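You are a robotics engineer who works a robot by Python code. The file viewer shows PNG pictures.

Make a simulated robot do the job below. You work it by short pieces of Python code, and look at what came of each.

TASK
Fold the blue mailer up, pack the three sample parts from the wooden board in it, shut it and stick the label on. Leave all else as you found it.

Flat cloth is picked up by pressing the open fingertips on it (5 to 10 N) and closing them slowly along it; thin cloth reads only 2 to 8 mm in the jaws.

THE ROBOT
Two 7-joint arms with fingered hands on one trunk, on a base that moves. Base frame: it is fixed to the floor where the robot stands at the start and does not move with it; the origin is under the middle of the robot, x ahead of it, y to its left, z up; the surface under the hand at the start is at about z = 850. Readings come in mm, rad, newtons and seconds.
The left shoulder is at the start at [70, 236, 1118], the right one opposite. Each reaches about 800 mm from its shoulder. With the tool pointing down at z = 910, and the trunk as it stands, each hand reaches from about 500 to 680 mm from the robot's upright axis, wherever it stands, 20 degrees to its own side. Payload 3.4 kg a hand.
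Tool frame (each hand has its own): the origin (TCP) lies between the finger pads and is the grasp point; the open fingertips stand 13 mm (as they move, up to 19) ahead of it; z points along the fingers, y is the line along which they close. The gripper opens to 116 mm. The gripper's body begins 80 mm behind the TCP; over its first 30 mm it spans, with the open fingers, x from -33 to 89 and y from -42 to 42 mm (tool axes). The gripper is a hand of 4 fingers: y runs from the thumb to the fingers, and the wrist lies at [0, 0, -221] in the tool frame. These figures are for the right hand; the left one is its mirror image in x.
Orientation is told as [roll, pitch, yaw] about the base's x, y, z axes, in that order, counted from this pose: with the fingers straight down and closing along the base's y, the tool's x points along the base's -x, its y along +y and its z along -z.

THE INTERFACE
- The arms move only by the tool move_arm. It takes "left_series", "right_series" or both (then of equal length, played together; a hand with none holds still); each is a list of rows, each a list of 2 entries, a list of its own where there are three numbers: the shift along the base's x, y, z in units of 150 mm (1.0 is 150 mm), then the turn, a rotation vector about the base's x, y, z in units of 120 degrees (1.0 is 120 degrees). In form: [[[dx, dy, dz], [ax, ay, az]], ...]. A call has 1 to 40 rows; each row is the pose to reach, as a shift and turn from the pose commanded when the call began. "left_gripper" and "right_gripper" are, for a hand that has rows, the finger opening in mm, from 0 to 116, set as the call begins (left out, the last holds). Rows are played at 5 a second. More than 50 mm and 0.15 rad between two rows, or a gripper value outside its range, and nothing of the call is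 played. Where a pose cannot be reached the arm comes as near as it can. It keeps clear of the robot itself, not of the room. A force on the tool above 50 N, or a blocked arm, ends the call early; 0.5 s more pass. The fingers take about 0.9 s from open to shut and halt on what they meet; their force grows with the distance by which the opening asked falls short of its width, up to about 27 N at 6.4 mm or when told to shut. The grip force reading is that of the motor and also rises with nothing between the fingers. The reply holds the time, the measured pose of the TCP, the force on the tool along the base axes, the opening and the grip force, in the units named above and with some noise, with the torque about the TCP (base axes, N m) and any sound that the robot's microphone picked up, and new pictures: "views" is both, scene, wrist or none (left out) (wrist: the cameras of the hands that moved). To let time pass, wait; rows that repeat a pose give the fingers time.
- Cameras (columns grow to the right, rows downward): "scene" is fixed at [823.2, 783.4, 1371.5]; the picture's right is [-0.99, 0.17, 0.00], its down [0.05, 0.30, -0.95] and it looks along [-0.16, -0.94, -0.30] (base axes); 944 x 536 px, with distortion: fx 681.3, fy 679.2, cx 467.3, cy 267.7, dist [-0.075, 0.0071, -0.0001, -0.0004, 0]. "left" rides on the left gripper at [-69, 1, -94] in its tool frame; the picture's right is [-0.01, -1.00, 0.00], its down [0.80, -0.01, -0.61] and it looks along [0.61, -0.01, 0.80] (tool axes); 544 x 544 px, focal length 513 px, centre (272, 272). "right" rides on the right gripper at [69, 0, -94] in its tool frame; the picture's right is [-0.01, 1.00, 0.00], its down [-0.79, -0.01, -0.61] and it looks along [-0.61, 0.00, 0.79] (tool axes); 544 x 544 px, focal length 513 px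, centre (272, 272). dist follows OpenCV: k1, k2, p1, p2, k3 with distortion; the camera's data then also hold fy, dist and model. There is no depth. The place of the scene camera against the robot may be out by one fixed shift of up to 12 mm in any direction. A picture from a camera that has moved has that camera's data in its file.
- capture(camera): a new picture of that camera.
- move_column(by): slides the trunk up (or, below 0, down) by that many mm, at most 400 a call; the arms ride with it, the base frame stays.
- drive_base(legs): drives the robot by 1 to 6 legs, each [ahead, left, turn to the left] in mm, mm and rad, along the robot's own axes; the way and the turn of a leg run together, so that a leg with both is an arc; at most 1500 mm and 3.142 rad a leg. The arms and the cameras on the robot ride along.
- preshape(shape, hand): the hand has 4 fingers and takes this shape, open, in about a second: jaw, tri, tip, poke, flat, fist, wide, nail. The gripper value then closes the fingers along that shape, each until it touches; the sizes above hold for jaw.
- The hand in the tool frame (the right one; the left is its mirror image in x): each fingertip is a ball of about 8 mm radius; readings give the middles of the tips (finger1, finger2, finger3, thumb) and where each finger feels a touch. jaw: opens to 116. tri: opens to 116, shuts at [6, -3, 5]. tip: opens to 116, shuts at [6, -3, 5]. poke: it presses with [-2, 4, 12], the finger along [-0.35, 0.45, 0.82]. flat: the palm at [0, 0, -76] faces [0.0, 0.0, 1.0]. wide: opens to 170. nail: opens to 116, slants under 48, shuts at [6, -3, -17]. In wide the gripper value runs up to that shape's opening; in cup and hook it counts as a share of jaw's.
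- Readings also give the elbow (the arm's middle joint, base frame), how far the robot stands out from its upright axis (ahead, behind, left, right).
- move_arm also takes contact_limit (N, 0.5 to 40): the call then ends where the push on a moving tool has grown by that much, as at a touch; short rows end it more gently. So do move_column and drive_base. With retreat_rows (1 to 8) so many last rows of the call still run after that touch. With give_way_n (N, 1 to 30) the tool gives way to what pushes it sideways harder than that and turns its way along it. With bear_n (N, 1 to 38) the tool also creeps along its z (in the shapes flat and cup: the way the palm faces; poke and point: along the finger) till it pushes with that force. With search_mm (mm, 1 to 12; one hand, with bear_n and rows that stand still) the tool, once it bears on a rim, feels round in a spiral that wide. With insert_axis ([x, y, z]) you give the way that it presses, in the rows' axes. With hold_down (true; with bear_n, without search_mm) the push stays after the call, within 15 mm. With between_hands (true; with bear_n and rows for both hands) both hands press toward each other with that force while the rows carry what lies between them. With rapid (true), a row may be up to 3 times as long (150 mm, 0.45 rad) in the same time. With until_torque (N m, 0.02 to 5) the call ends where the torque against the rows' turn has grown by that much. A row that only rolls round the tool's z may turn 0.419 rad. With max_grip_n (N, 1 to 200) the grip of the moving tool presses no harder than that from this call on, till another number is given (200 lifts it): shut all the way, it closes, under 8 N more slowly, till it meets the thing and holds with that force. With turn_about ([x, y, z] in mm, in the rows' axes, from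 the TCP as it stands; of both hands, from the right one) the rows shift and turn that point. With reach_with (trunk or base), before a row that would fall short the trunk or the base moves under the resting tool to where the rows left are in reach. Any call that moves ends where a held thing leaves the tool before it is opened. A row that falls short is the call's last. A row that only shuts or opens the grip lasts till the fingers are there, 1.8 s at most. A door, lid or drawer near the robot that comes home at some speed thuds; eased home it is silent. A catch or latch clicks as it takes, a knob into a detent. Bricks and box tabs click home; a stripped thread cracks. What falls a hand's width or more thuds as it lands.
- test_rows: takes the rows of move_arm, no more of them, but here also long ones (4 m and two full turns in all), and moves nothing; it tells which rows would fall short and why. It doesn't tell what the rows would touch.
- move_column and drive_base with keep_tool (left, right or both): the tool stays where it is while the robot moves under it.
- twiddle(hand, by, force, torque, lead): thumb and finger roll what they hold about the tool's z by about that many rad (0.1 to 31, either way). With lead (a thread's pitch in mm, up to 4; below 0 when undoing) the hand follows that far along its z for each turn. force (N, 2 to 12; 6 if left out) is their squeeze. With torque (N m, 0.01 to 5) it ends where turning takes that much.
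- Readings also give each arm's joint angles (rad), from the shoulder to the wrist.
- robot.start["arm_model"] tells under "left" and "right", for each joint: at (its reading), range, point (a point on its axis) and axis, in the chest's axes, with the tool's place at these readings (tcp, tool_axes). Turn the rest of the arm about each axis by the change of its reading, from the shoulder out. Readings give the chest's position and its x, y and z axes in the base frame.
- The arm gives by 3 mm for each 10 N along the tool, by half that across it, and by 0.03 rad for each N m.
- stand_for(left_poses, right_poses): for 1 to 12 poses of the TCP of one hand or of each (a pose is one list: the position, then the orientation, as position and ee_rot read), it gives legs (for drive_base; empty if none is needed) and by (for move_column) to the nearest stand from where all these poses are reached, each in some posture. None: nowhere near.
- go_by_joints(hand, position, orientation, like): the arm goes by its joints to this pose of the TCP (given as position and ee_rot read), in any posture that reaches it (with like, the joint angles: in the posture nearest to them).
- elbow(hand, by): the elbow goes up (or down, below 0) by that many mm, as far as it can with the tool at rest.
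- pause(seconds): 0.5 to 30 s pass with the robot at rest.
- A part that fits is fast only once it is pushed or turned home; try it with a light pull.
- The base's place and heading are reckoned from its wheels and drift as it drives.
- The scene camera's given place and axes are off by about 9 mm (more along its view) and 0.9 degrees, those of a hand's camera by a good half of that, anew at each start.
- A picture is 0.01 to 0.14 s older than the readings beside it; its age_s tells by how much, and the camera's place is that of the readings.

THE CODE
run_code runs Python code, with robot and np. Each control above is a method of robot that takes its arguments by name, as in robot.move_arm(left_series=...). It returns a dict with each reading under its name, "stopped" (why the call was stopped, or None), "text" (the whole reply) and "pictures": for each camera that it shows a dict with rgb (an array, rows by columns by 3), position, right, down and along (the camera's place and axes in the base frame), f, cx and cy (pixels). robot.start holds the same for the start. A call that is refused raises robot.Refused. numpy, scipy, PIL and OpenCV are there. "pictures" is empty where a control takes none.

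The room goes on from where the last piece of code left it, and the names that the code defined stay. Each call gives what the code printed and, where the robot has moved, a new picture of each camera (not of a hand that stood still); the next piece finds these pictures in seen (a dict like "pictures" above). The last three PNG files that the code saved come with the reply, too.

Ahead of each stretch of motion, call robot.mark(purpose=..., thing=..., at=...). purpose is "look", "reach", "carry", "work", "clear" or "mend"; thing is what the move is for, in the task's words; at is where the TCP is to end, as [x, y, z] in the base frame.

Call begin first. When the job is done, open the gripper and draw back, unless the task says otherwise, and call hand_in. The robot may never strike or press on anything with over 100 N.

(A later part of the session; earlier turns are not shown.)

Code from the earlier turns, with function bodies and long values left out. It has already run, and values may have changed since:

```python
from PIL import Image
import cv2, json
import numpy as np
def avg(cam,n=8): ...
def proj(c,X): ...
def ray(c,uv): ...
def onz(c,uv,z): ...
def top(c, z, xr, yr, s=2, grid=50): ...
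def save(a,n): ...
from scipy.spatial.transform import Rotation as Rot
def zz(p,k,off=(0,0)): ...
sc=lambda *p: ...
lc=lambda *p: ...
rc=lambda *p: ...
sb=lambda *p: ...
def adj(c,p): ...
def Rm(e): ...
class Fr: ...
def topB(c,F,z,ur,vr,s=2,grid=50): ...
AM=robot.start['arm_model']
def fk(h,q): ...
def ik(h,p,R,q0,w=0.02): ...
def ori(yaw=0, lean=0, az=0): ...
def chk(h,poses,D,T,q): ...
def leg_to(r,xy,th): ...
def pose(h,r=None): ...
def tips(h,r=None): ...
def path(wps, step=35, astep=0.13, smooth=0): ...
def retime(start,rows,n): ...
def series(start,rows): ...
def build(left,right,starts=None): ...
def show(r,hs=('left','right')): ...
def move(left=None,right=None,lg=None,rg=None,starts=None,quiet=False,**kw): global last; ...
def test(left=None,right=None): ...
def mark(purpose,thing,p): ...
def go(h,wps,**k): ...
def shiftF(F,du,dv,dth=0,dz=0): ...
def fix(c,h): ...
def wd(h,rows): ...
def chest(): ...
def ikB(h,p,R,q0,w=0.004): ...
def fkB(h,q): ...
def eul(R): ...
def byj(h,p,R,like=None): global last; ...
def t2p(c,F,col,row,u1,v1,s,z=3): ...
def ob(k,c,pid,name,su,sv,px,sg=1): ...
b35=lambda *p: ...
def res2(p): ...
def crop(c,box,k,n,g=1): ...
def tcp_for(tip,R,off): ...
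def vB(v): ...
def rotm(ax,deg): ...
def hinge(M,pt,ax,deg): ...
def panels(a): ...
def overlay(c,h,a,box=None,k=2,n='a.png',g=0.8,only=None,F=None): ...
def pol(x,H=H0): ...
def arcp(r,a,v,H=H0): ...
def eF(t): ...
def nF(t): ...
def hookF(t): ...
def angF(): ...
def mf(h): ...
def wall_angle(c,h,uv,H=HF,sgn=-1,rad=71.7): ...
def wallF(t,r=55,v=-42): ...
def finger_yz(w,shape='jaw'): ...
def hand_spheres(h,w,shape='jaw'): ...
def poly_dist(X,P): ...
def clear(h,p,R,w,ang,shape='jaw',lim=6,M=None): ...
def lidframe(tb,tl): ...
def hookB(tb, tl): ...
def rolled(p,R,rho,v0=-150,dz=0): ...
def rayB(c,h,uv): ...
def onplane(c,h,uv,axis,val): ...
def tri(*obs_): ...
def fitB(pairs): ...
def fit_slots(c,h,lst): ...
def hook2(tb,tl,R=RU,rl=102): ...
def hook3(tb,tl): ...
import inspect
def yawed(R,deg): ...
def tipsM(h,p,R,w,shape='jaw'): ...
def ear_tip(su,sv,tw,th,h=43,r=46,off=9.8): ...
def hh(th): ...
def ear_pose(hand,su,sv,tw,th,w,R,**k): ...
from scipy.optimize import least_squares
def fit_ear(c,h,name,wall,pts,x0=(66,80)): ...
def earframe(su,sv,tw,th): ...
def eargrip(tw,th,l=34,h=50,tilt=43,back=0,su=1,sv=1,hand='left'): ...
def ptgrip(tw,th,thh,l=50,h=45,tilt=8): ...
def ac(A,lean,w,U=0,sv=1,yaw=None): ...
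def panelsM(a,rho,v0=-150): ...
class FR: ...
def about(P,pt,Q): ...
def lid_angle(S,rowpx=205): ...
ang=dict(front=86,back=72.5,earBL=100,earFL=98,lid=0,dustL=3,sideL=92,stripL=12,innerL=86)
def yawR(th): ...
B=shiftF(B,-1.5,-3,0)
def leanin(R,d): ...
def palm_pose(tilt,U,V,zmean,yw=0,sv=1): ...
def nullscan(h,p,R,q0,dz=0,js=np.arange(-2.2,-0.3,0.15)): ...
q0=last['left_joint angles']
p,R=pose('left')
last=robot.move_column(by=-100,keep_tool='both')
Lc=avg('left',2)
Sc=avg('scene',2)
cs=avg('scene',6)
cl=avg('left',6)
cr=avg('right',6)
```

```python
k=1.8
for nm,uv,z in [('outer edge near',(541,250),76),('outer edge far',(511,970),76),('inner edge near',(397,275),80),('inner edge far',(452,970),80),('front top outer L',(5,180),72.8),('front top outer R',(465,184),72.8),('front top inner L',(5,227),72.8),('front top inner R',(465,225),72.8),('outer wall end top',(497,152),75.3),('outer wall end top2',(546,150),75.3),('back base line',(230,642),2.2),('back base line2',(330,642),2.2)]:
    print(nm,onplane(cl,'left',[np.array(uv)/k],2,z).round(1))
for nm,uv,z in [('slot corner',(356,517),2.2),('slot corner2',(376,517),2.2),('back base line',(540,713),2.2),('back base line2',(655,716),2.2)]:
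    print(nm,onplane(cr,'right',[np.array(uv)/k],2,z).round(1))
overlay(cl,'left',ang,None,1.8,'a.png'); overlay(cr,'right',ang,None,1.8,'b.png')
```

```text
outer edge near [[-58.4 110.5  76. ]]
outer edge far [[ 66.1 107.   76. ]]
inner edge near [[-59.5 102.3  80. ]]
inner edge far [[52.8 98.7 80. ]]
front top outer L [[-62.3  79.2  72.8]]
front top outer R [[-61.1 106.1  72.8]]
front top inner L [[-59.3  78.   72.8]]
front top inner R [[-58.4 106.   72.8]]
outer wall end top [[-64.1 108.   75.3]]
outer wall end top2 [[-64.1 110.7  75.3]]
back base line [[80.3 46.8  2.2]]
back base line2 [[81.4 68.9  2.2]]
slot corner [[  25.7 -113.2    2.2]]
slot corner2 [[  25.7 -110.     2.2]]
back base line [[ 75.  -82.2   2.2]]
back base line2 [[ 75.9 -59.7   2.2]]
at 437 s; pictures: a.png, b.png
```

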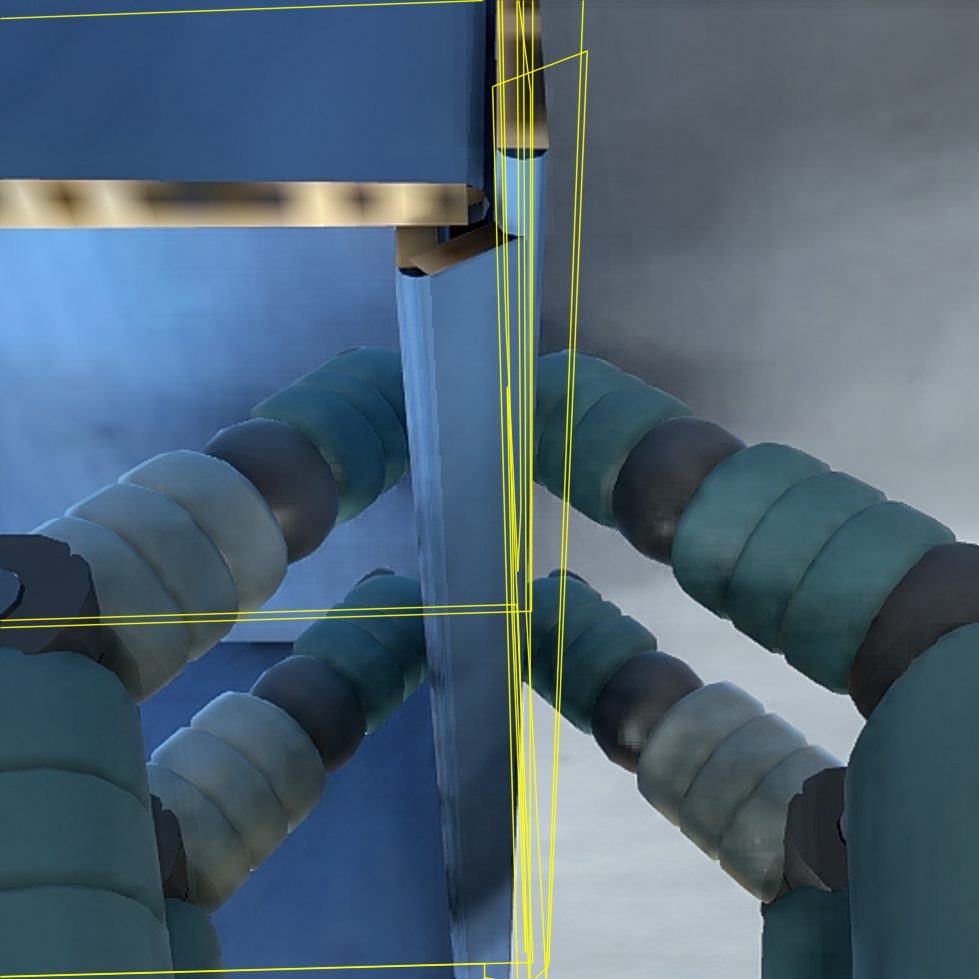

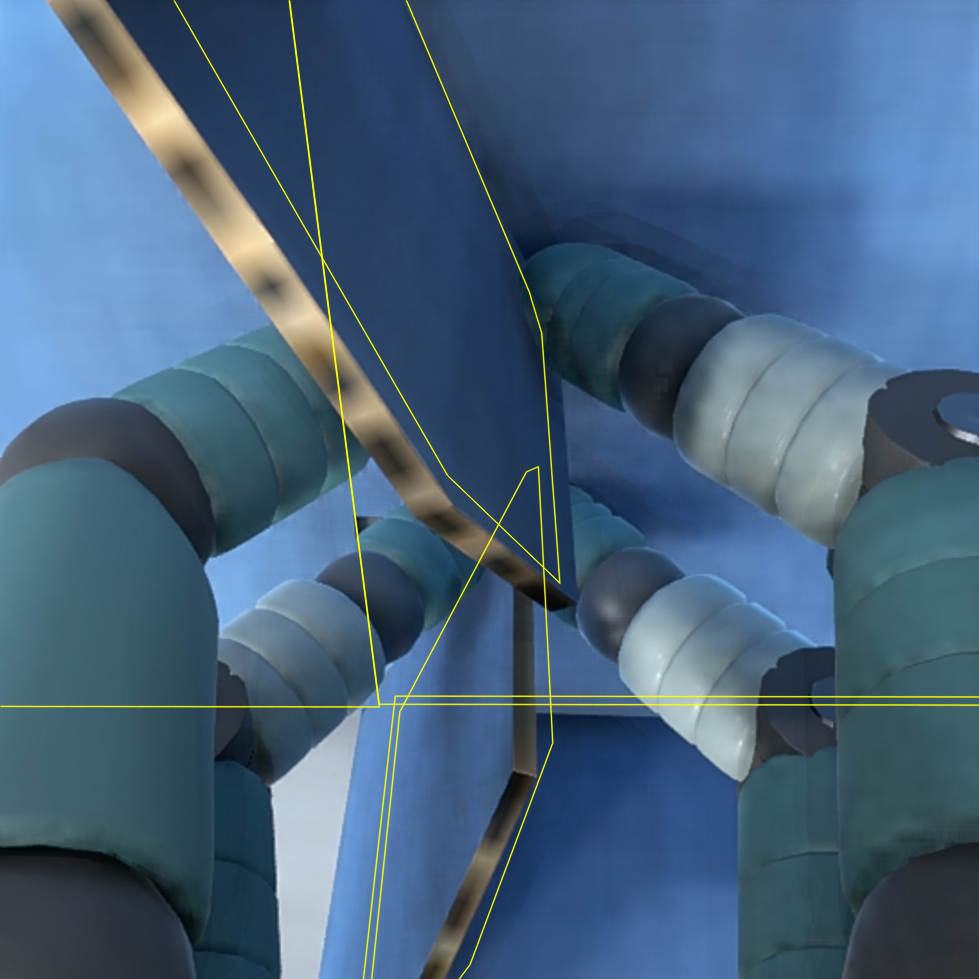

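```python
B=shiftF(B,7.2,-5.5,-2.0)
overlay(cl,'left',ang,None,1.8,'a.png'); overlay(cs,'scene',ang,(540,160,840,440),3.3,'b.png')
print(pose('left'),tips('left').round(1),pose('right')[0])
for yw in (0,-4):
  for tilt in (30,35,40):
    rows=go('left',[palm_pose(20,5,110.2,40,yw),palm_pose(tilt,20,110.2,36,yw),palm_pose(tilt,20,110.2,22,yw)])
    print(yw,tilt,len(rows)); test(rows)
    p,R=palm_pose(tilt,20,110.2,25,yw); a2=dict(ang,stripL=90,innerL=90)
    print(clear('left',p,R,12,a2,lim=8))
```

```text
(array([ -6.42469389, 114.07409094,  43.5       ]), array([[ 0.99154967,  0.00600284,  0.12958867],
       [ 0.00492404, -0.99995052,  0.00864355],
       [ 0.12963414, -0.00793241, -0.99153016]])) [[-25.5  98.   37.7]
 [ 12.5  98.8  43. ]
 [ 12.9 120.1  43.8]
 [-24.5 120.1  38.7]] [ -3.93883306 -84.88356911  16.1       ]
0 30 4
TEST every row is in reach
left fingertips at the last pose, as now bent (base frame): [[341.0, -244.0, 865.0], [372.0, -256.0, 884.0], [379.0, -235.0, 885.0], [349.0, -224.0, 865.0]]
{'f3t/sideL': 2.7, 'tht/sideL': 2.7, 'f1t/innerL': 2.8, 'f2t/innerL': 2.8, 'f2t/earBL': 4.0, 'f1t/base': 4.2, 'f1t/earBL': 4.2, 'f3t/earBL': 5.8, 'tht/earBL': 5.9, 'body/innerL': 6.0, 'body/sideL': 6.1, 'f1t/earFL': 6.7, 'f3l/sideL': 6.8, 'thl/sideL': 6.8, 'f1l/innerL': 6.9, 'f2l/innerL': 6.9, 'body/stripL': 7.0, 'f3t/innerL': 7.0, 'tht/innerL': 7.0, 'f1t/sideL': 7.1, 'f2t/sideL': 7.1, 'f1t/table': 7.5, 'tht/table': 7.5, 'tht/base': 8.0}
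0 35 5
TEST every row is in reach
left fingertips at the last pose, as now bent (base frame): [[342.0, -245.0, 863.0], [371.0, -256.0, 885.0], [378.0, -235.0, 886.0], [349.0, -224.0, 864.0]]
{'body/innerL': 0.1, 'body/sideL': 0.2, 'body/stripL': 1.1, 'f3t/sideL': 2.7, 'tht/sideL': 2.7, 'f1t/base': 2.8, 'f1t/innerL': 2.8, 'f2t/innerL': 2.8, 'f1t/earBL': 4.0, 'f2t/earBL': 4.0, 'cam/sideL': 4.6, 'body/earFL': 5.3, 'f3t/earBL': 5.8, 'tht/earBL': 5.8, 'f1t/table': 6.1, 'tht/table': 6.1, 'f3l/sideL': 6.8, 'thl/sideL': 6.8, 'cam/innerL': 6.8, 'tht/base': 6.9, 'f1l/innerL': 6.9, 'f2l/innerL': 6.9, 'f3t/innerL': 7.0, 'tht/innerL': 7.0, 'f1t/sideL': 7.1, 'f2t/sideL': 7.1, 'f1l/base': 7.2, 'f1t/earFL': 7.2, 'cam/front': 7.6, 'cam/stripL': 7.6}
0 40 5
TEST every row is in reach
left fingertips at the last pose, as now bent (base frame): [[343.0, -245.0, 862.0], [370.0, -255.0, 886.0], [377.0, -235.0, 887.0], [350.0, -224.0, 862.0]]
{'body/sideL': -6.0, 'body/innerL': -6.0, 'body/stripL': -5.4, 'body/earFL': -1.3, 'f1t/base': 1.5, 'cam/sideL': 2.0, 'f3t/sideL': 2.7, 'tht/sideL': 2.7, 'f1t/innerL': 2.8, 'f2t/innerL': 2.8, 'f1t/earBL': 4.0, 'f2t/earBL': 4.0, 'cam/front': 4.7, 'f1t/table': 4.8, 'tht/table': 4.8, 'cam/earFL': 4.9, 'body/front': 5.5, 'cam/innerL': 5.5, 'f1l/base': 5.6, 'f3t/earBL': 5.8, 'tht/earBL': 5.8, 'cam/stripL': 5.9, 'tht/base': 6.0, 'f3l/sideL': 6.8, 'thl/sideL': 6.8, 'f1l/innerL': 6.9, 'f2l/innerL': 6.9, 'f3t/innerL': 7.0, 'tht/innerL': 7.0, 'f1t/sideL': 7.1, 'f2t/sideL': 7.1, 'f1t/earFL': 7.8}
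-4 30 4
TEST every row is in reach
left fingertips at the last pose, as now bent (base frame): [[341.0, -243.0, 864.0], [370.0, -257.0, 883.0], [379.0, -237.0, 885.0], [350.0, -223.0, 866.0]]
{'f3t/sideL': 1.3, 'f1t/innerL': 1.4, 'f1t/earBL': 3.0, 'f1t/base': 3.7, 'tht/sideL': 4.0, 'f2t/innerL': 4.1, 'f3t/earBL': 4.4, 'f1t/earFL': 5.1, 'f2t/earBL': 5.3, 'f3l/sideL': 5.4, 'f1l/innerL': 5.5, 'f3t/innerL': 5.6, 'f1t/sideL': 5.7, 'body/sideL': 5.9, 'body/innerL': 6.3, 'body/stripL': 7.0, 'f1t/table': 7.0, 'tht/earBL': 7.1, 'f1l/earFL': 7.4, 'f1l/earBL': 7.8}
-4 35 5
TEST every row is in reach
left fingertips at the last pose, as now bent (base frame): [[342.0, -243.0, 863.0], [369.0, -257.0, 885.0], [378.0, -236.0, 886.0], [350.0, -223.0, 864.0]]
{'body/sideL': -0.0, 'body/innerL': 0.6, 'body/stripL': 1.1, 'f3t/sideL': 1.3, 'f1t/innerL': 1.4, 'f1t/base': 2.3, 'f1t/earBL': 2.8, 'tht/sideL': 4.0, 'f2t/innerL': 4.1, 'f3t/earBL': 4.4, 'cam/sideL': 4.5, 'f2t/earBL': 5.3, 'f3l/sideL': 5.4, 'body/earFL': 5.5, 'f1l/innerL': 5.5, 'f3t/innerL': 5.6, 'f1t/table': 5.6, 'f1t/earFL': 5.7, 'f1t/sideL': 5.7, 'f1l/base': 6.5, 'tht/table': 6.7, 'tht/earBL': 7.1, 'cam/innerL': 7.3, 'f1l/earBL': 7.6, 'f1l/earFL': 7.6, 'cam/stripL': 7.6, 'f1p/stripL': 7.7, 'cam/front': 7.8}
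-4 40 5
TEST every row is in reach
left fingertips at the last pose, as now bent (base frame): [[342.0, -243.0, 861.0], [368.0, -256.0, 886.0], [377.0, -236.0, 887.0], [351.0, -223.0, 863.0]]
{'body/sideL': -6.4, 'body/stripL': -5.3, 'body/innerL': -5.1, 'body/earFL': -1.0, 'f1t/base': 0.9, 'f3t/sideL': 1.3, 'f1t/innerL': 1.4, 'cam/sideL': 1.8, 'f1t/earBL': 2.7, 'body/front': 3.4, 'tht/sideL': 4.0, 'f2t/innerL': 4.1, 'f1t/table': 4.2, 'f3t/earBL': 4.4, 'f1l/base': 4.8, 'cam/front': 4.9, 'f2t/earBL': 5.3, 'cam/earFL': 5.3, 'f3l/sideL': 5.4, 'tht/table': 5.4, 'f1l/innerL': 5.5, 'f3t/innerL': 5.6, 'f1t/sideL': 5.7, 'cam/stripL': 5.8, 'cam/innerL': 6.1, 'f1t/earFL': 6.3, 'tht/earBL': 7.1, 'tht/base': 7.3, 'f1l/earBL': 7.4, 'f1p/stripL': 7.4, 'f1l/earFL': 7.8}
at 437 s; pictures: scene, a.png, b.png
```

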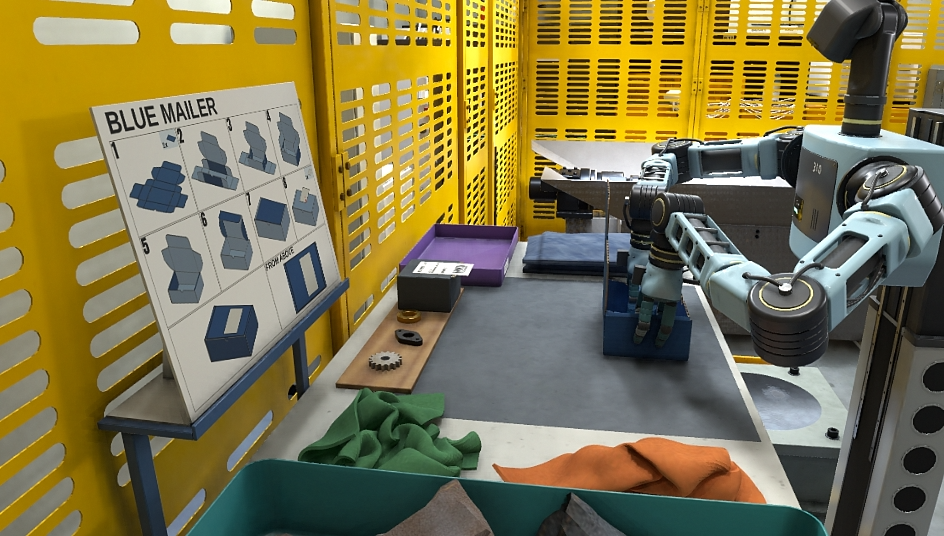

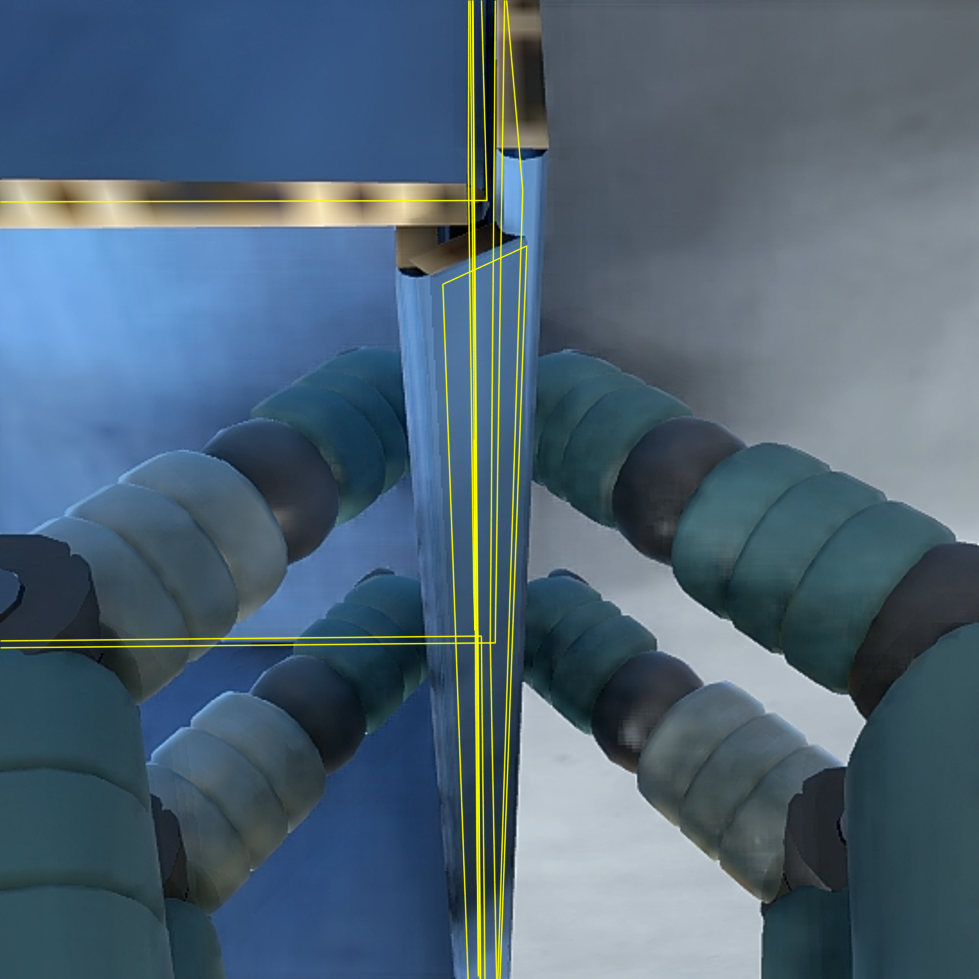

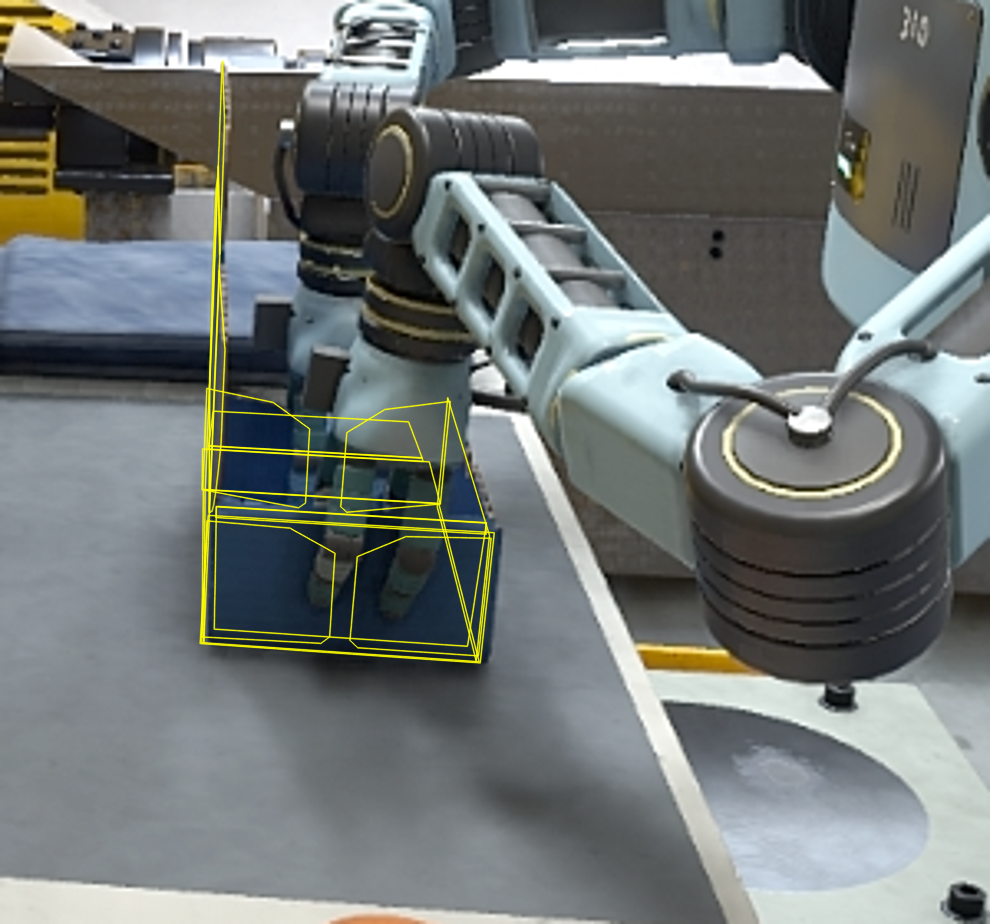

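```python
pP,RP=palm_pose(35,16,110.2,35,0)
mark('work','blue mailer: press the left wall top down',pP)
last=robot.move_arm(left_series=[[[0,0,0],[0,0,0]]],left_gripper=24); show(last)
print(tips('left').round(1))
```

```text
t 438.5 stopped None
  left [ -6.6 109.7  43.8] z [ 0.14  0.   -0.99] y [ 0.01 -1.   -0.  ] F [ 0.  -1.2  0.6] w 24.6 g 0.0 q [ 0.96  0.75 -1.11  2.19 -2.06  1.78  2.82]
  right [ -4.7 -84.1  15.9] z [-0.   -0.01 -1.  ] y [-0.04  1.   -0.01] F [ 3.  -4.5 17.5] w 2.5 g 26.5 q [ 1.42  0.57 -1.64  1.96  1.39 -1.48 -0.18]
  | left_mean force: [1.09, 4.09, -0.48]
  | left_touch: [[-19.1, 13.1, 6.5], -, -, -]
  | right_mean force: [-0.31, -6.68, 17.2]
  | right_still pressing with: 18
  | right_touch: [[17.4, 4.7, 3.4], [-16.5, 1.9, 3.8], [-19.5, -3.4, 3.5], [18.8, 1.2, 2.6]]
  | left joints allow a turn about the tool's z of: [5.934, -0.349]
  | stops so far: 1, the hardest at 54 N
[[-23.9  89.3  37.6]
 [ 13.   90.   41. ]
 [ 12.7 129.2  42.3]
 [-24.2 129.2  36.2]]
at 438 s; pictures: scene, left
```

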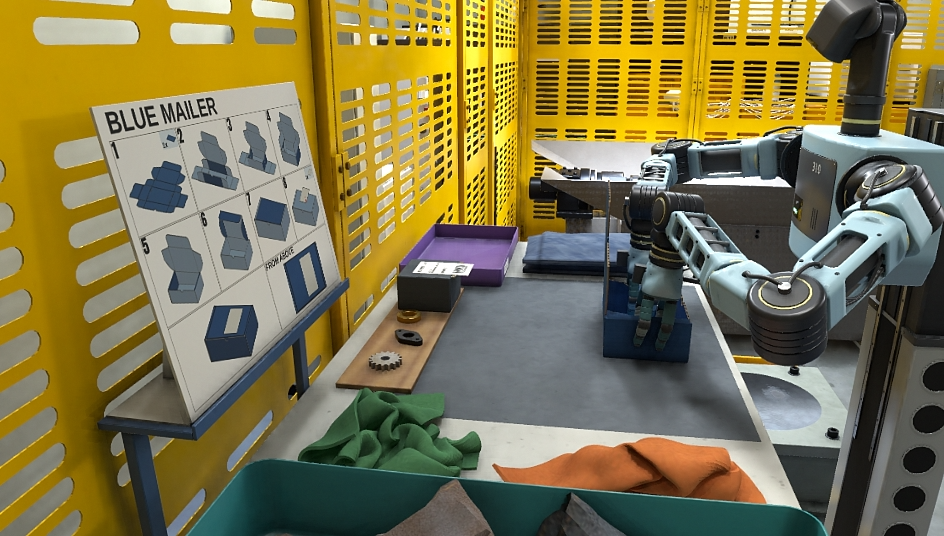

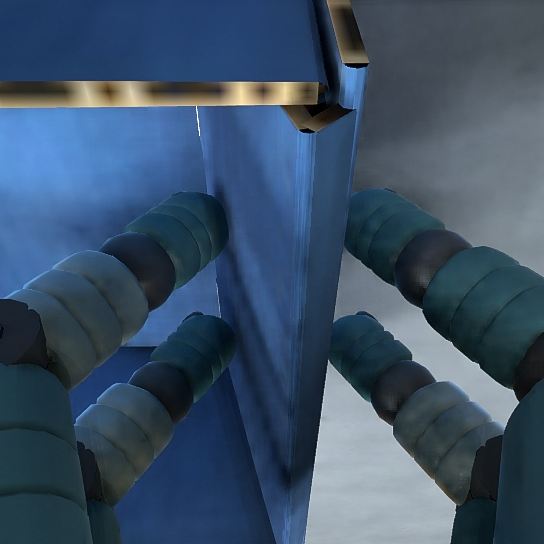

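```python
rows=go('left',[palm_pose(20,4,110.2,39,0),(pP,RP)],astep=0.1)
move(rows,contact_limit=8)
print(tips('left').round(1))
```

```text
t 440.0 stopped None
  left [ 13.5 110.8  39.2] z [ 0.57  0.   -0.82] y [ 0. -1.  0.] F [-0.4 -1.4  0.5] w 24.6 g 0.0 q [ 0.86  0.87 -1.28  2.43 -2.67  1.62  2.94]
  | left_touch: [[-19.4, 14.7, 5.2], -, -, -]
  | right_still pressing with: 18
  | right_touch: [[16.9, 4.8, 3.5], [-17.2, 2.2, 4.0], [-20.0, -2.2, 4.4], [18.4, 1.2, 1.8]]
  | left joints allow a turn about the tool's z of: [6.283, -0.349]
  | stops so far: 1, the hardest at 54 N
[[  0.6  91.3  24.5]
 [ 32.1  91.   45.6]
 [ 31.4 130.2  46.6]
 [  1.4 130.4  24.4]]
at 440 s; pictures: scene, left
```

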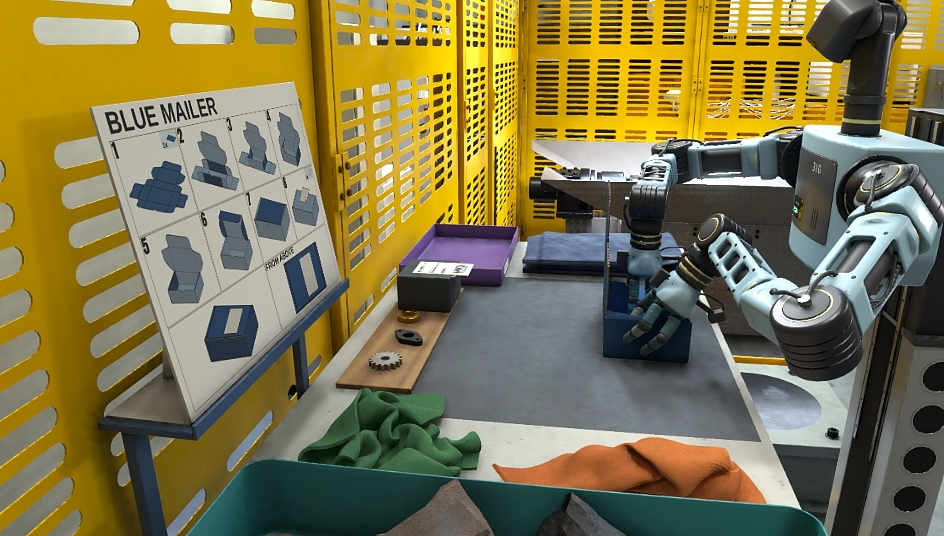

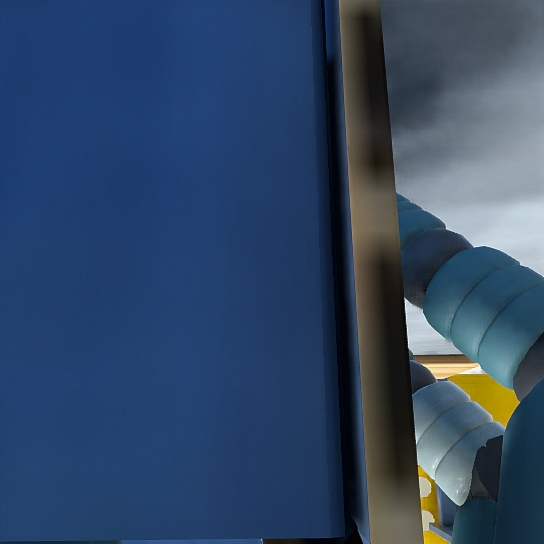

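```python
Z=[[0,0,0],[0,0,0]]
last=robot.move_arm(left_series=[Z],left_gripper=0,max_grip_n=6); show(last,['left']); print(tips('left').round(1))
```

```text
t 441.4 stopped None
  left [ 13.7 113.1  39. ] z [ 0.57  0.   -0.82] y [ 0. -1. -0.] F [-0.   2.  -0.3] w 9.4 g 6.1 q [ 0.86  0.87 -1.28  2.43 -2.67  1.62  2.94]
  | left_mean force: [-0.73, -0.02, 0.66]
  | left_touch: [[-19.0, 11.2, 5.1], [18.6, 7.5, 5.3], [18.7, -4.5, 4.2], [-19.3, -3.6, 3.6]]
  | right_mean force: [0.37, -5.42, 17.03]
  | right_still pressing with: 18
  | right_touch: [[17.3, 4.7, 3.4], [-17.2, 1.4, 4.2], [-19.5, -3.0, 4.2], [19.3, 1.0, 1.9]]
  | left joints allow a turn about the tool's z of: [6.283, -0.349]
  | stops so far: 1, the hardest at 54 N
[[  0.6  96.2  25.1]
 [ 30.8  99.5  47.3]
 [ 32.1 123.   46.8]
 [  0.8 123.   24.6]]
at 441 s; pictures: scene, left
```

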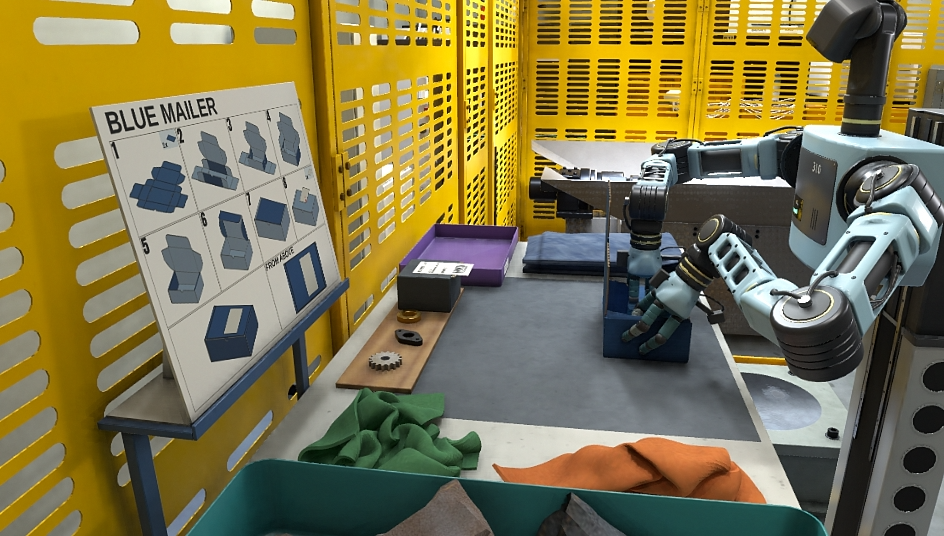

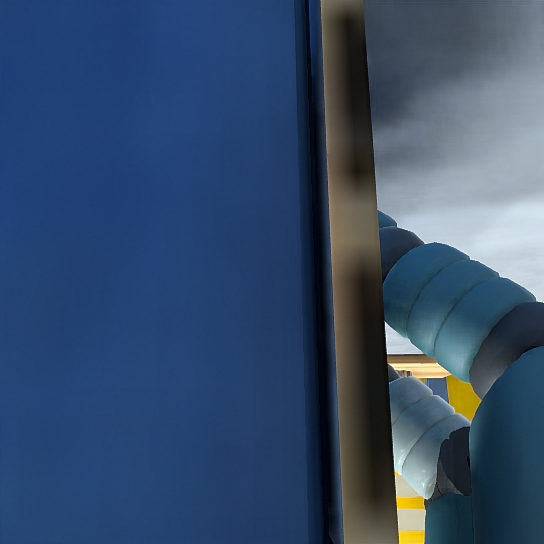

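```python
def dz_rows(d,step=3):
    n=int(np.ceil(np.linalg.norm(d)/step)); return [[[float(x) for x in B.R@np.array(d,float)*(i+1)/n/150],[0,0,0]] for i in range(n)]
last=robot.move_arm(left_series=dz_rows((0,0,-24),3),contact_limit=30); show(last); print(tips('left').round(1))
```

```text
t 443.4 stopped None
  left [ 12.7 111.   26.3] z [ 0.58 -0.   -0.82] y [ 0. -1.  0.] F [ 2.7  4.6 27.8] w 11.5 g 6.3 q [ 0.83  0.87 -1.3   2.41 -2.72  1.58  2.95]
  right [ -5.  -84.1  15.8] z [-0.   -0.01 -1.  ] y [-0.04  1.   -0.  ] F [ 5.  -4.2 17.4] w 2.5 g 27.3 q [ 1.41  0.57 -1.64  1.96  1.39 -1.48 -0.18]
  | left_touch: [[-23.0, 14.3, 9.8], [17.8, 7.0, 4.2], [19.4, -5.3, 4.1], [-17.6, -5.2, 3.7]]
  | right_still pressing with: 18
  | right_touch: [[18.0, 4.9, 3.3], [-16.7, 2.5, 4.4], [-19.9, -3.3, 4.0], [18.9, 0.9, 2.2]]
  | left joints allow a turn about the tool's z of: [6.283, -0.175]
  | stops so far: 1, the hardest at 54 N
[[ -1.2  96.3  12.4]
 [ 29.7  99.3  34.4]
 [ 30.3 122.8  33.8]
 [  0.1 121.   12.5]]
at 443 s; pictures: scene, left
```

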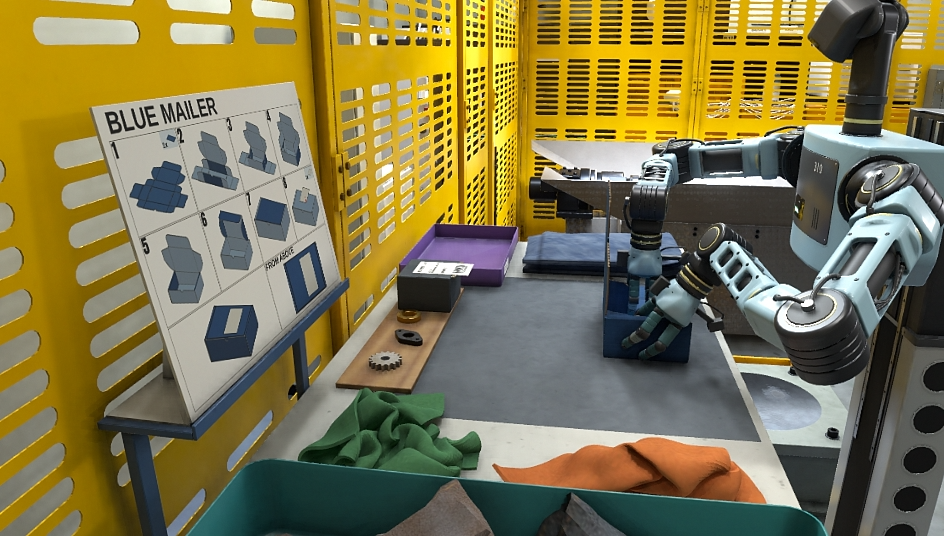

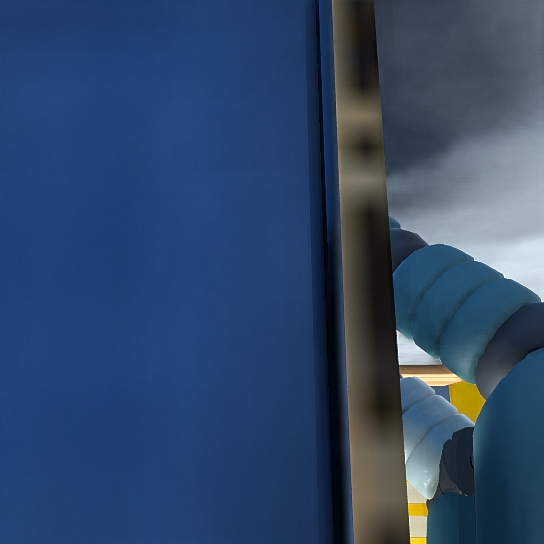

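```python
print(last['text'])
t=np.array(last['left_torque'])@B.R; F=np.array(last['left_contact_force'])@B.R; print(t,F)
cs=avg('scene',6); crop(cs,(580,250,740,380),6,'a.png',0.6)
```

```text
time: 443.4
left_position: [358.0, -228.7, 876.6]
left_ee_rot: [0.005, 0.618, 2.78]
left_contact_force: [4.2, 3.3, 27.8]
left_torque: [-0.05, 0.29, -0.02]
left_width: 11.5
left_grip_force: 6.3
left_shape: wide
left_fingertips: [[-19.4, 14.6, 3.3], [18.5, 11.8, 3.3], [18.7, -11.7, 4.0], [-18.2, -10.0, 3.9]]
left_touch: [[-23.0, 14.3, 9.8], [17.8, 7.0, 4.2], [19.4, -5.3, 4.1], [-17.6, -5.2, 3.7]]
left_joint angles: [0.831, 0.871, -1.302, 2.407, -2.723, 1.578, 2.948]
left_elbow: [282.1, 119.7, 1035.6]
right_position: [271.7, -404.6, 866.1]
right_ee_rot: [-0.005, 0.001, -0.33]
right_contact_force: [3.2, -5.7, 17.4]
right_still pressing with: 18
right_torque: [0.06, 0.22, -0.13]
right_width: 2.5
right_grip_force: 27.3
right_shape: jaw
right_fingertips: [[19.2, 9.0, 2.9], [-19.5, 5.6, 4.2], [-19.4, -6.5, 4.6], [17.5, -2.2, 2.3]]
right_touch: [[18.0, 4.9, 3.3], [-16.7, 2.5, 4.4], [-19.9, -3.3, 4.0], [18.9, 0.9, 2.2]]
right_joint angles: [1.414, 0.574, -1.642, 1.96, 1.389, -1.484, -0.185]
right_elbow: [97.6, -650.9, 1119.4]
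left joints allow a turn about the tool's z of: [6.283, -0.175]
trunk travel left (down, up): [-666.0, 274.0]
robot x, y, heading: [-71.5, -211.6, -0.34]
stands out: [444.0, 263.0, 494.0, 420.0]
chest position: [-74.0, -208.7, 1160.9]
chest axes: [[0.9421, -0.3354, 0.0008], [0.3354, 0.9421, 0.0003], [-0.0009, 0.0, 1.0]]
stops so far: 1, the hardest at 54 N
[-0.15036282  0.25296447 -0.02      ] [ 2.74282721  4.58332836 27.8       ]
at 443 s; pictures: a.png
```

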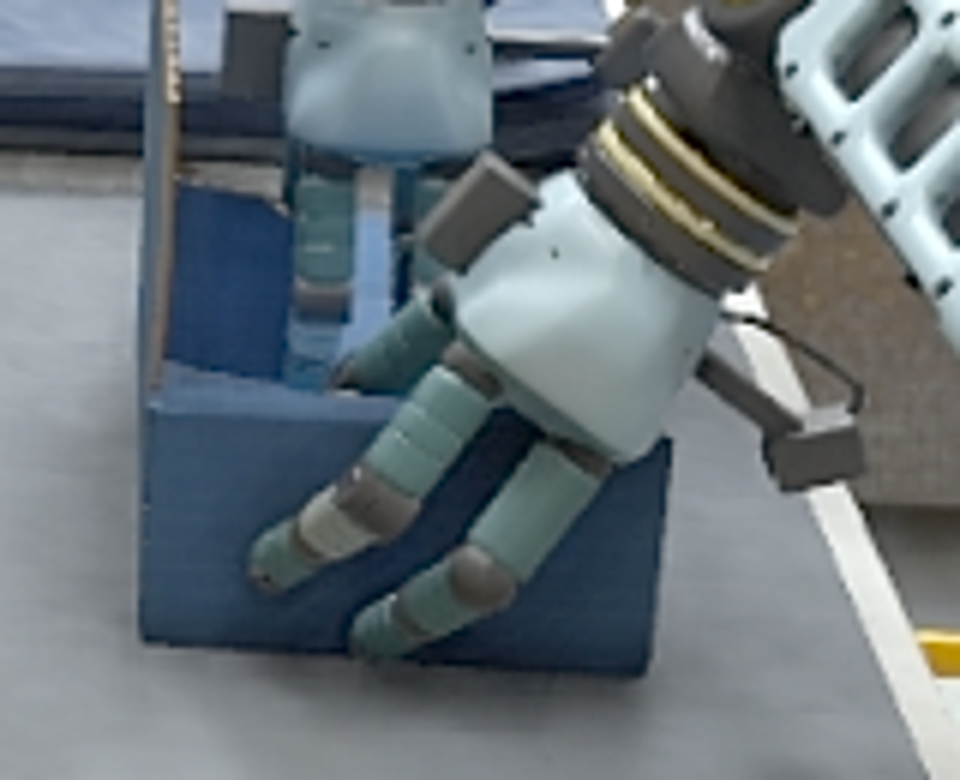

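```python
cs=avg('scene',16)
box=(590,285,710,370); k=8
cc=fix(cs,'scene')
im=np.clip((cs['rgb']/255.)**0.55*255,0,255).astype(np.uint8)
im=np.array(Image.fromarray(im).crop(box).resize((960,680),Image.BICUBIC)); im0=im.copy()
def pt(im,X,col,r=3):
    uv=(proj(cc,B.w(np.atleast_2d(X)))-box[:2]+0.5)*k-0.5
    for q in uv: cv2.circle(im,(int(q[0]),int(q[1])),r,col,-1)
p,R=pose('left')
pt(im,tips('left'),(255,0,0))
for x in (-33,-20,0,20,33):
    for y in (-42,0): pt(im,p+R@np.array([x,y,-80]),(0,255,0) if y==0 else (255,0,255))
for u in (-73,-50,0,50,73):
    pt(im,[u,114.6,0],(255,255,0)); pt(im,[u,113.5,76.4],(255,255,0)); pt(im,[u,107,80.5],(255,128,0),2)
save(im,'a.png'); save(im0,'b.png')
print([ (x,(p+R@np.array([x,0,-80])).round(1)) for x in (-33,-28,-20,0)])
```

```text
[(-33, array([-60.5, 111.1,  72.4])), (-28, array([-56.4, 111.1,  75.3])), (-20, array([-49.9, 111.2,  79.9])), (0, array([-33.6, 111.2,  91.5]))]
at 443 s; pictures: a.png, b.png
```

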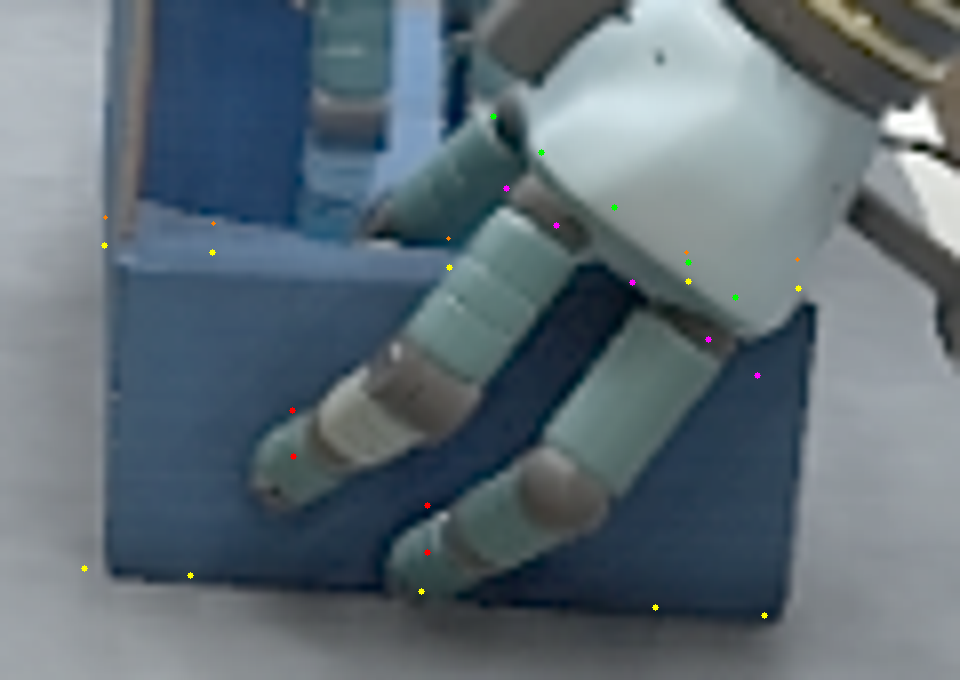

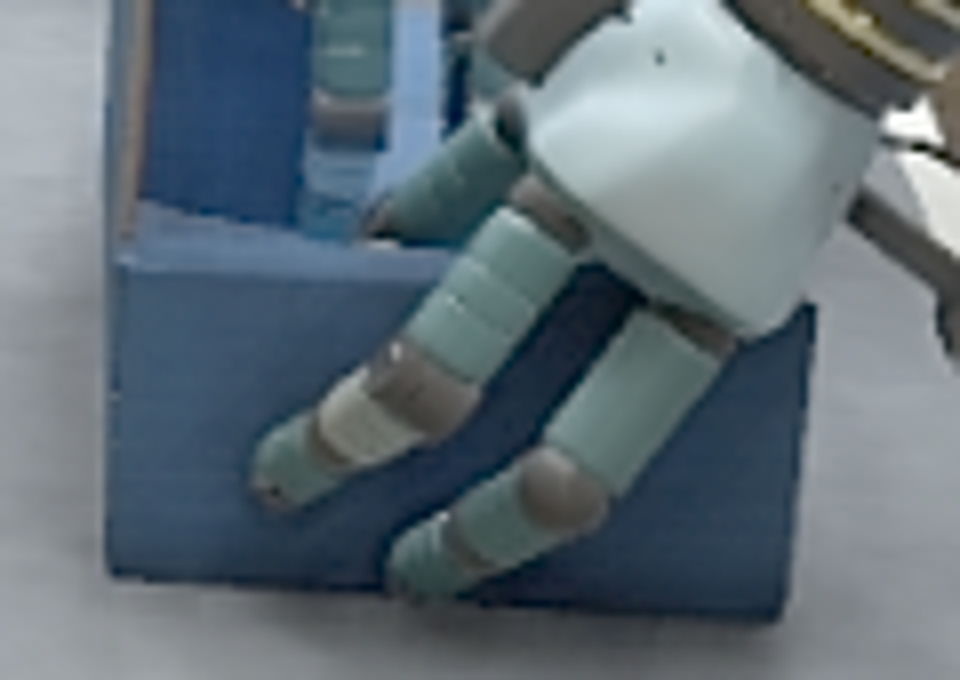

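```python
cm=(np.array([13.5,110.6,15.2]),RP)
for yw in (0,-3,-6):
    P1=palm_pose(45,24,110.3,39,yw); P2=palm_pose(45,24,110.3,20,yw)
    rows=path([cm,palm_pose(37,18,110.3,30,yw/3),P1],step=10,astep=0.08)+path([P1,P2],step=10)
    t=robot.test_rows(left_series=series(cm,rows)); print(yw,t['text'].split('\n')[0])
    q=ikB('left',*P1,last['left_joint angles']); print(q)
print(tipsM('left',*P1,8).round(1))
print(AM['left']['range'])
```

```text
0 left hand would fall short: row 5, 6 (row 5: joint 5, 7 at its end (1 is at the shoulder); short by 8.0 mm and 0.035 rad; another posture of the arm reaches the last pose; with reach_with the robot looks for a place from which the rows are in reach)
(array([ 0.88250395,  0.88442671, -1.36496589,  2.44184917, -2.84234   ,  1.56325947,  2.98197   ]), np.float64(8.840877307431507))
-3 left hand would fall short: row 5, 6 (row 5: joint 5, 7 at its end (1 is at the shoulder); short by 8.0 mm and 0.017 rad; another posture of the arm reaches the last pose; with reach_with the robot looks for a place from which the rows are in reach)
(array([ 0.95432894,  0.88882662, -1.44445309,  2.44338511, -2.84234   ,  1.55527622,  2.98197   ]), np.float64(6.44346825612604))
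-6 left hand would fall short: row 5, 6 (row 5: joint 5, 7 at its end (1 is at the shoulder); short by 11.0 mm and 0.0 rad; another posture of the arm reaches the last pose; with reach_with the robot looks for a place from which the rows are in reach)
(array([ 1.02726881,  0.89042056, -1.52481599,  2.44515588, -2.84234   ,  1.54610799,  2.98197   ]), np.float64(4.093856983856523))
[[  9.8 100.4  24.8]
 [ 36.5  96.4  51.5]
 [ 38.2 120.2  53.2]
 [ 11.5 124.2  26.5]]
[[-1.15192, 2.96706], [-0.40143, 2.56563], [-2.56563, 2.56563], [0.03491, 2.51327], [-2.86234, 2.86234], [-2.00713, 2.00713], [-3.00197, 3.00197]]
at 443 s; pictures: scene
```

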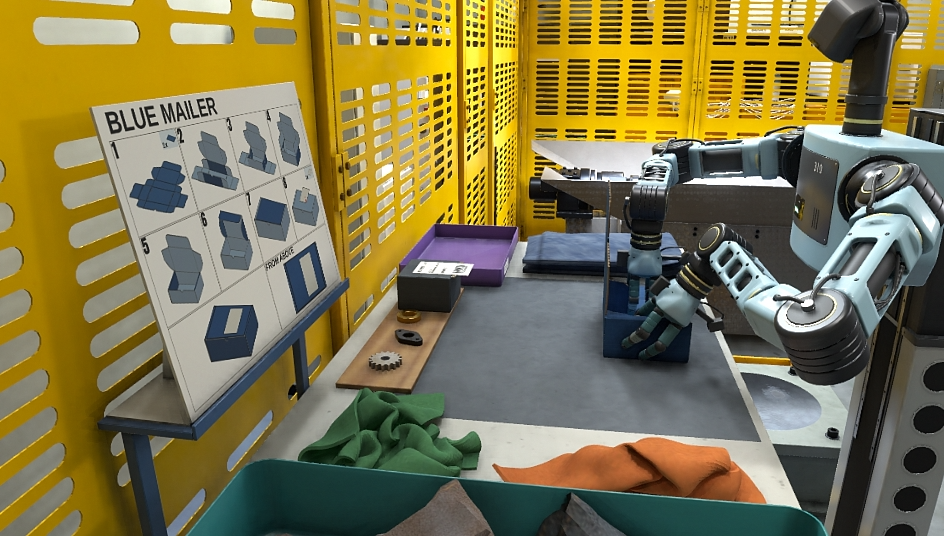

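```python
def ikB2(h,p,R,q0,dz=0,w=0.004):
    c,A=chest(); c=c+[0,0,dz]; return ik(h,A.T@(B.w(p)-c),A.T@B.R@R,np.array(q0,float),w)
q0=last['left_joint angles']
for dz in (0,-60,60):
  for tilt in (40,43):
    for U in (24,36):
      s=''
      for yw in (0,-4):
        for sl in (-4,0,4):
            p,R=palm_pose(tilt,U,110.3,24,yw); R=rotm((1,0,0),-sl)@R
            q,e=ikB2('left',p,R,q0,dz); s+=' | yw%d sl%d e%.1f q5 %.2f q7 %.2f'%(yw,sl,e,q[4],q[6])
      print(dz,tilt,U,s)
```

```text
0 40 24  | yw0 sl-4 e0.0 q5 -2.84 q7 2.94 | yw0 sl0 e0.0 q5 -2.83 q7 2.96 | yw0 sl4 e0.0 q5 -2.82 q7 2.98 | yw-4 sl-4 e0.0 q5 -2.82 q7 2.91 | yw-4 sl0 e0.0 q5 -2.83 q7 2.90 | yw-4 sl4 e0.0 q5 -2.81 q7 2.93
0 40 36  | yw0 sl-4 e0.0 q5 -2.83 q7 2.92 | yw0 sl0 e0.0 q5 -2.81 q7 2.94 | yw0 sl4 e0.0 q5 -2.80 q7 2.97 | yw-4 sl-4 e0.0 q5 -2.82 q7 2.87 | yw-4 sl0 e0.0 q5 -2.81 q7 2.88 | yw-4 sl4 e0.0 q5 -2.79 q7 2.91
0 43 24  | yw0 sl-4 e6.8 q5 -2.84 q7 2.98 | yw0 sl0 e7.3 q5 -2.84 q7 2.98 | yw0 sl4 e7.5 q5 -2.84 q7 2.98 | yw-4 sl-4 e3.1 q5 -2.84 q7 2.98 | yw-4 sl0 e4.2 q5 -2.84 q7 2.98 | yw-4 sl4 e4.9 q5 -2.84 q7 2.98
0 43 36  | yw0 sl-4 e4.0 q5 -2.84 q7 2.98 | yw0 sl0 e4.6 q5 -2.84 q7 2.98 | yw0 sl4 e4.7 q5 -2.84 q7 2.98 | yw-4 sl-4 e0.3 q5 -2.84 q7 2.98 | yw-4 sl0 e1.4 q5 -2.84 q7 2.98 | yw-4 sl4 e2.2 q5 -2.84 q7 2.98
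-60 40 24  | yw0 sl-4 e0.0 q5 -2.66 q7 2.91 | yw0 sl0 e0.0 q5 -2.64 q7 2.93 | yw0 sl4 e0.3 q5 -2.61 q7 2.98 | yw-4 sl-4 e0.0 q5 -2.65 q7 2.85 | yw-4 sl0 e0.0 q5 -2.64 q7 2.87 | yw-4 sl4 e0.3 q5 -2.61 q7 2.91
-60 40 36  | yw0 sl-4 e0.0 q5 -2.65 q7 2.89 | yw0 sl0 e0.0 q5 -2.63 q7 2.91 | yw0 sl4 e0.0 q5 -2.61 q7 2.94 | yw-4 sl-4 e0.0 q5 -2.64 q7 2.83 | yw-4 sl0 e0.0 q5 -2.62 q7 2.85 | yw-4 sl4 e0.0 q5 -2.60 q7 2.87
-60 43 24  | yw0 sl-4 e0.0 q5 -2.74 q7 2.92 | yw0 sl0 e1.2 q5 -2.70 q7 2.98 | yw0 sl4 e5.1 q5 -2.69 q7 2.98 | yw-4 sl-4 e0.0 q5 -2.74 q7 2.86 | yw-4 sl0 e1.2 q5 -2.69 q7 2.93 | yw-4 sl4 e5.1 q5 -2.65 q7 2.98
-60 43 36  | yw0 sl-4 e0.0 q5 -2.73 q7 2.90 | yw0 sl0 e0.0 q5 -2.71 q7 2.93 | yw0 sl4 e0.0 q5 -2.70 q7 2.96 | yw-4 sl-4 e0.0 q5 -2.72 q7 2.84 | yw-4 sl0 e0.0 q5 -2.71 q7 2.87 | yw-4 sl4 e0.0 q5 -2.69 q7 2.90
60 40 24  | yw0 sl-4 e14.7 q5 -2.84 q7 2.98 | yw0 sl0 e14.9 q5 -2.84 q7 2.98 | yw0 sl4 e14.7 q5 -2.84 q7 2.98 | yw-4 sl-4 e11.2 q5 -2.84 q7 2.98 | yw-4 sl0 e12.0 q5 -2.84 q7 2.98 | yw-4 sl4 e12.5 q5 -2.84 q7 2.98
60 40 36  | yw0 sl-4 e11.7 q5 -2.84 q7 2.98 | yw0 sl0 e11.9 q5 -2.84 q7 2.98 | yw0 sl4 e11.8 q5 -2.84 q7 2.98 | yw-4 sl-4 e8.2 q5 -2.84 q7 2.98 | yw-4 sl0 e9.0 q5 -2.84 q7 2.98 | yw-4 sl4 e9.5 q5 -2.84 q7 2.98
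60 43 24  | yw0 sl-4 e24.0 q5 -2.84 q7 2.98 | yw0 sl0 e24.3 q5 -2.84 q7 2.98 | yw0 sl4 e24.2 q5 -2.84 q7 2.98 | yw-4 sl-4 e20.6 q5 -2.84 q7 2.98 | yw-4 sl0 e21.5 q5 -2.84 q7 2.98 | yw-4 sl4 e22.1 q5 -2.84 q7 2.98
60 43 36  | yw0 sl-4 e21.0 q5 -2.84 q7 2.98 | yw0 sl0 e21.4 q5 -2.84 q7 2.98 | yw0 sl4 e21.3 q5 -2.84 q7 2.98 | yw-4 sl-4 e17.6 q5 -2.84 q7 2.98 | yw-4 sl0 e18.6 q5 -2.84 q7 2.98 | yw-4 sl4 e19.2 q5 -2.84 q7 2.98
at 443 s; pictures: none, as the robot has not moved
```

```python
P1=palm_pose(41.5,33,110.3,35,-3); P2=palm_pose(41.5,33,110.3,14,-3)
rows=path([cm,palm_pose(36,18,110.3,28,-0.5),P1],step=10,astep=0.08)
t=robot.test_rows(left_series=series(cm,rows+path([P1,P2],step=10))); print(t['text'].split('\n')[0])
if 'every row' in t['text']:
    mark('work','blue mailer: press the left wall top down',P1[0])
    move(rows,starts={'left':cm}); print(tips('left').round(1),np.array(last['left_torque'])@B.R)
```

```text
every row is in reach
t 444.7 stopped None
  left [ 28.2 112.6  38.2] z [ 0.65 -0.   -0.76] y [-0.04 -1.   -0.04] F [-4.2  1.7 -0.7] w 10.8 g 5.3 q [ 0.85  0.87 -1.32  2.42 -2.81  1.57  2.9 ]
  | left_touch: [[-18.8, 9.0, 3.1], [19.1, 7.6, 4.6], [19.2, -4.0, 3.3], [-19.1, -4.9, 3.9]]
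  | right_still pressing with: 18
  | right_touch: [[16.8, 5.4, 3.0], [-16.3, 3.3, 4.7], [-20.9, -2.0, 3.9], [19.1, 1.2, 1.6]]
  | left joints allow a turn about the tool's z of: [6.283, -0.175]
  | stops so far: 1, the hardest at 54 N
[[ 15.   99.1  22.6]
 [ 44.4  98.2  47.4]
 [ 44.6 121.7  48.6]
 [ 16.  123.7  23.5]] [ 0.01635865  0.3489017  -0.1       ]
at 445 s; pictures: scene, left
```

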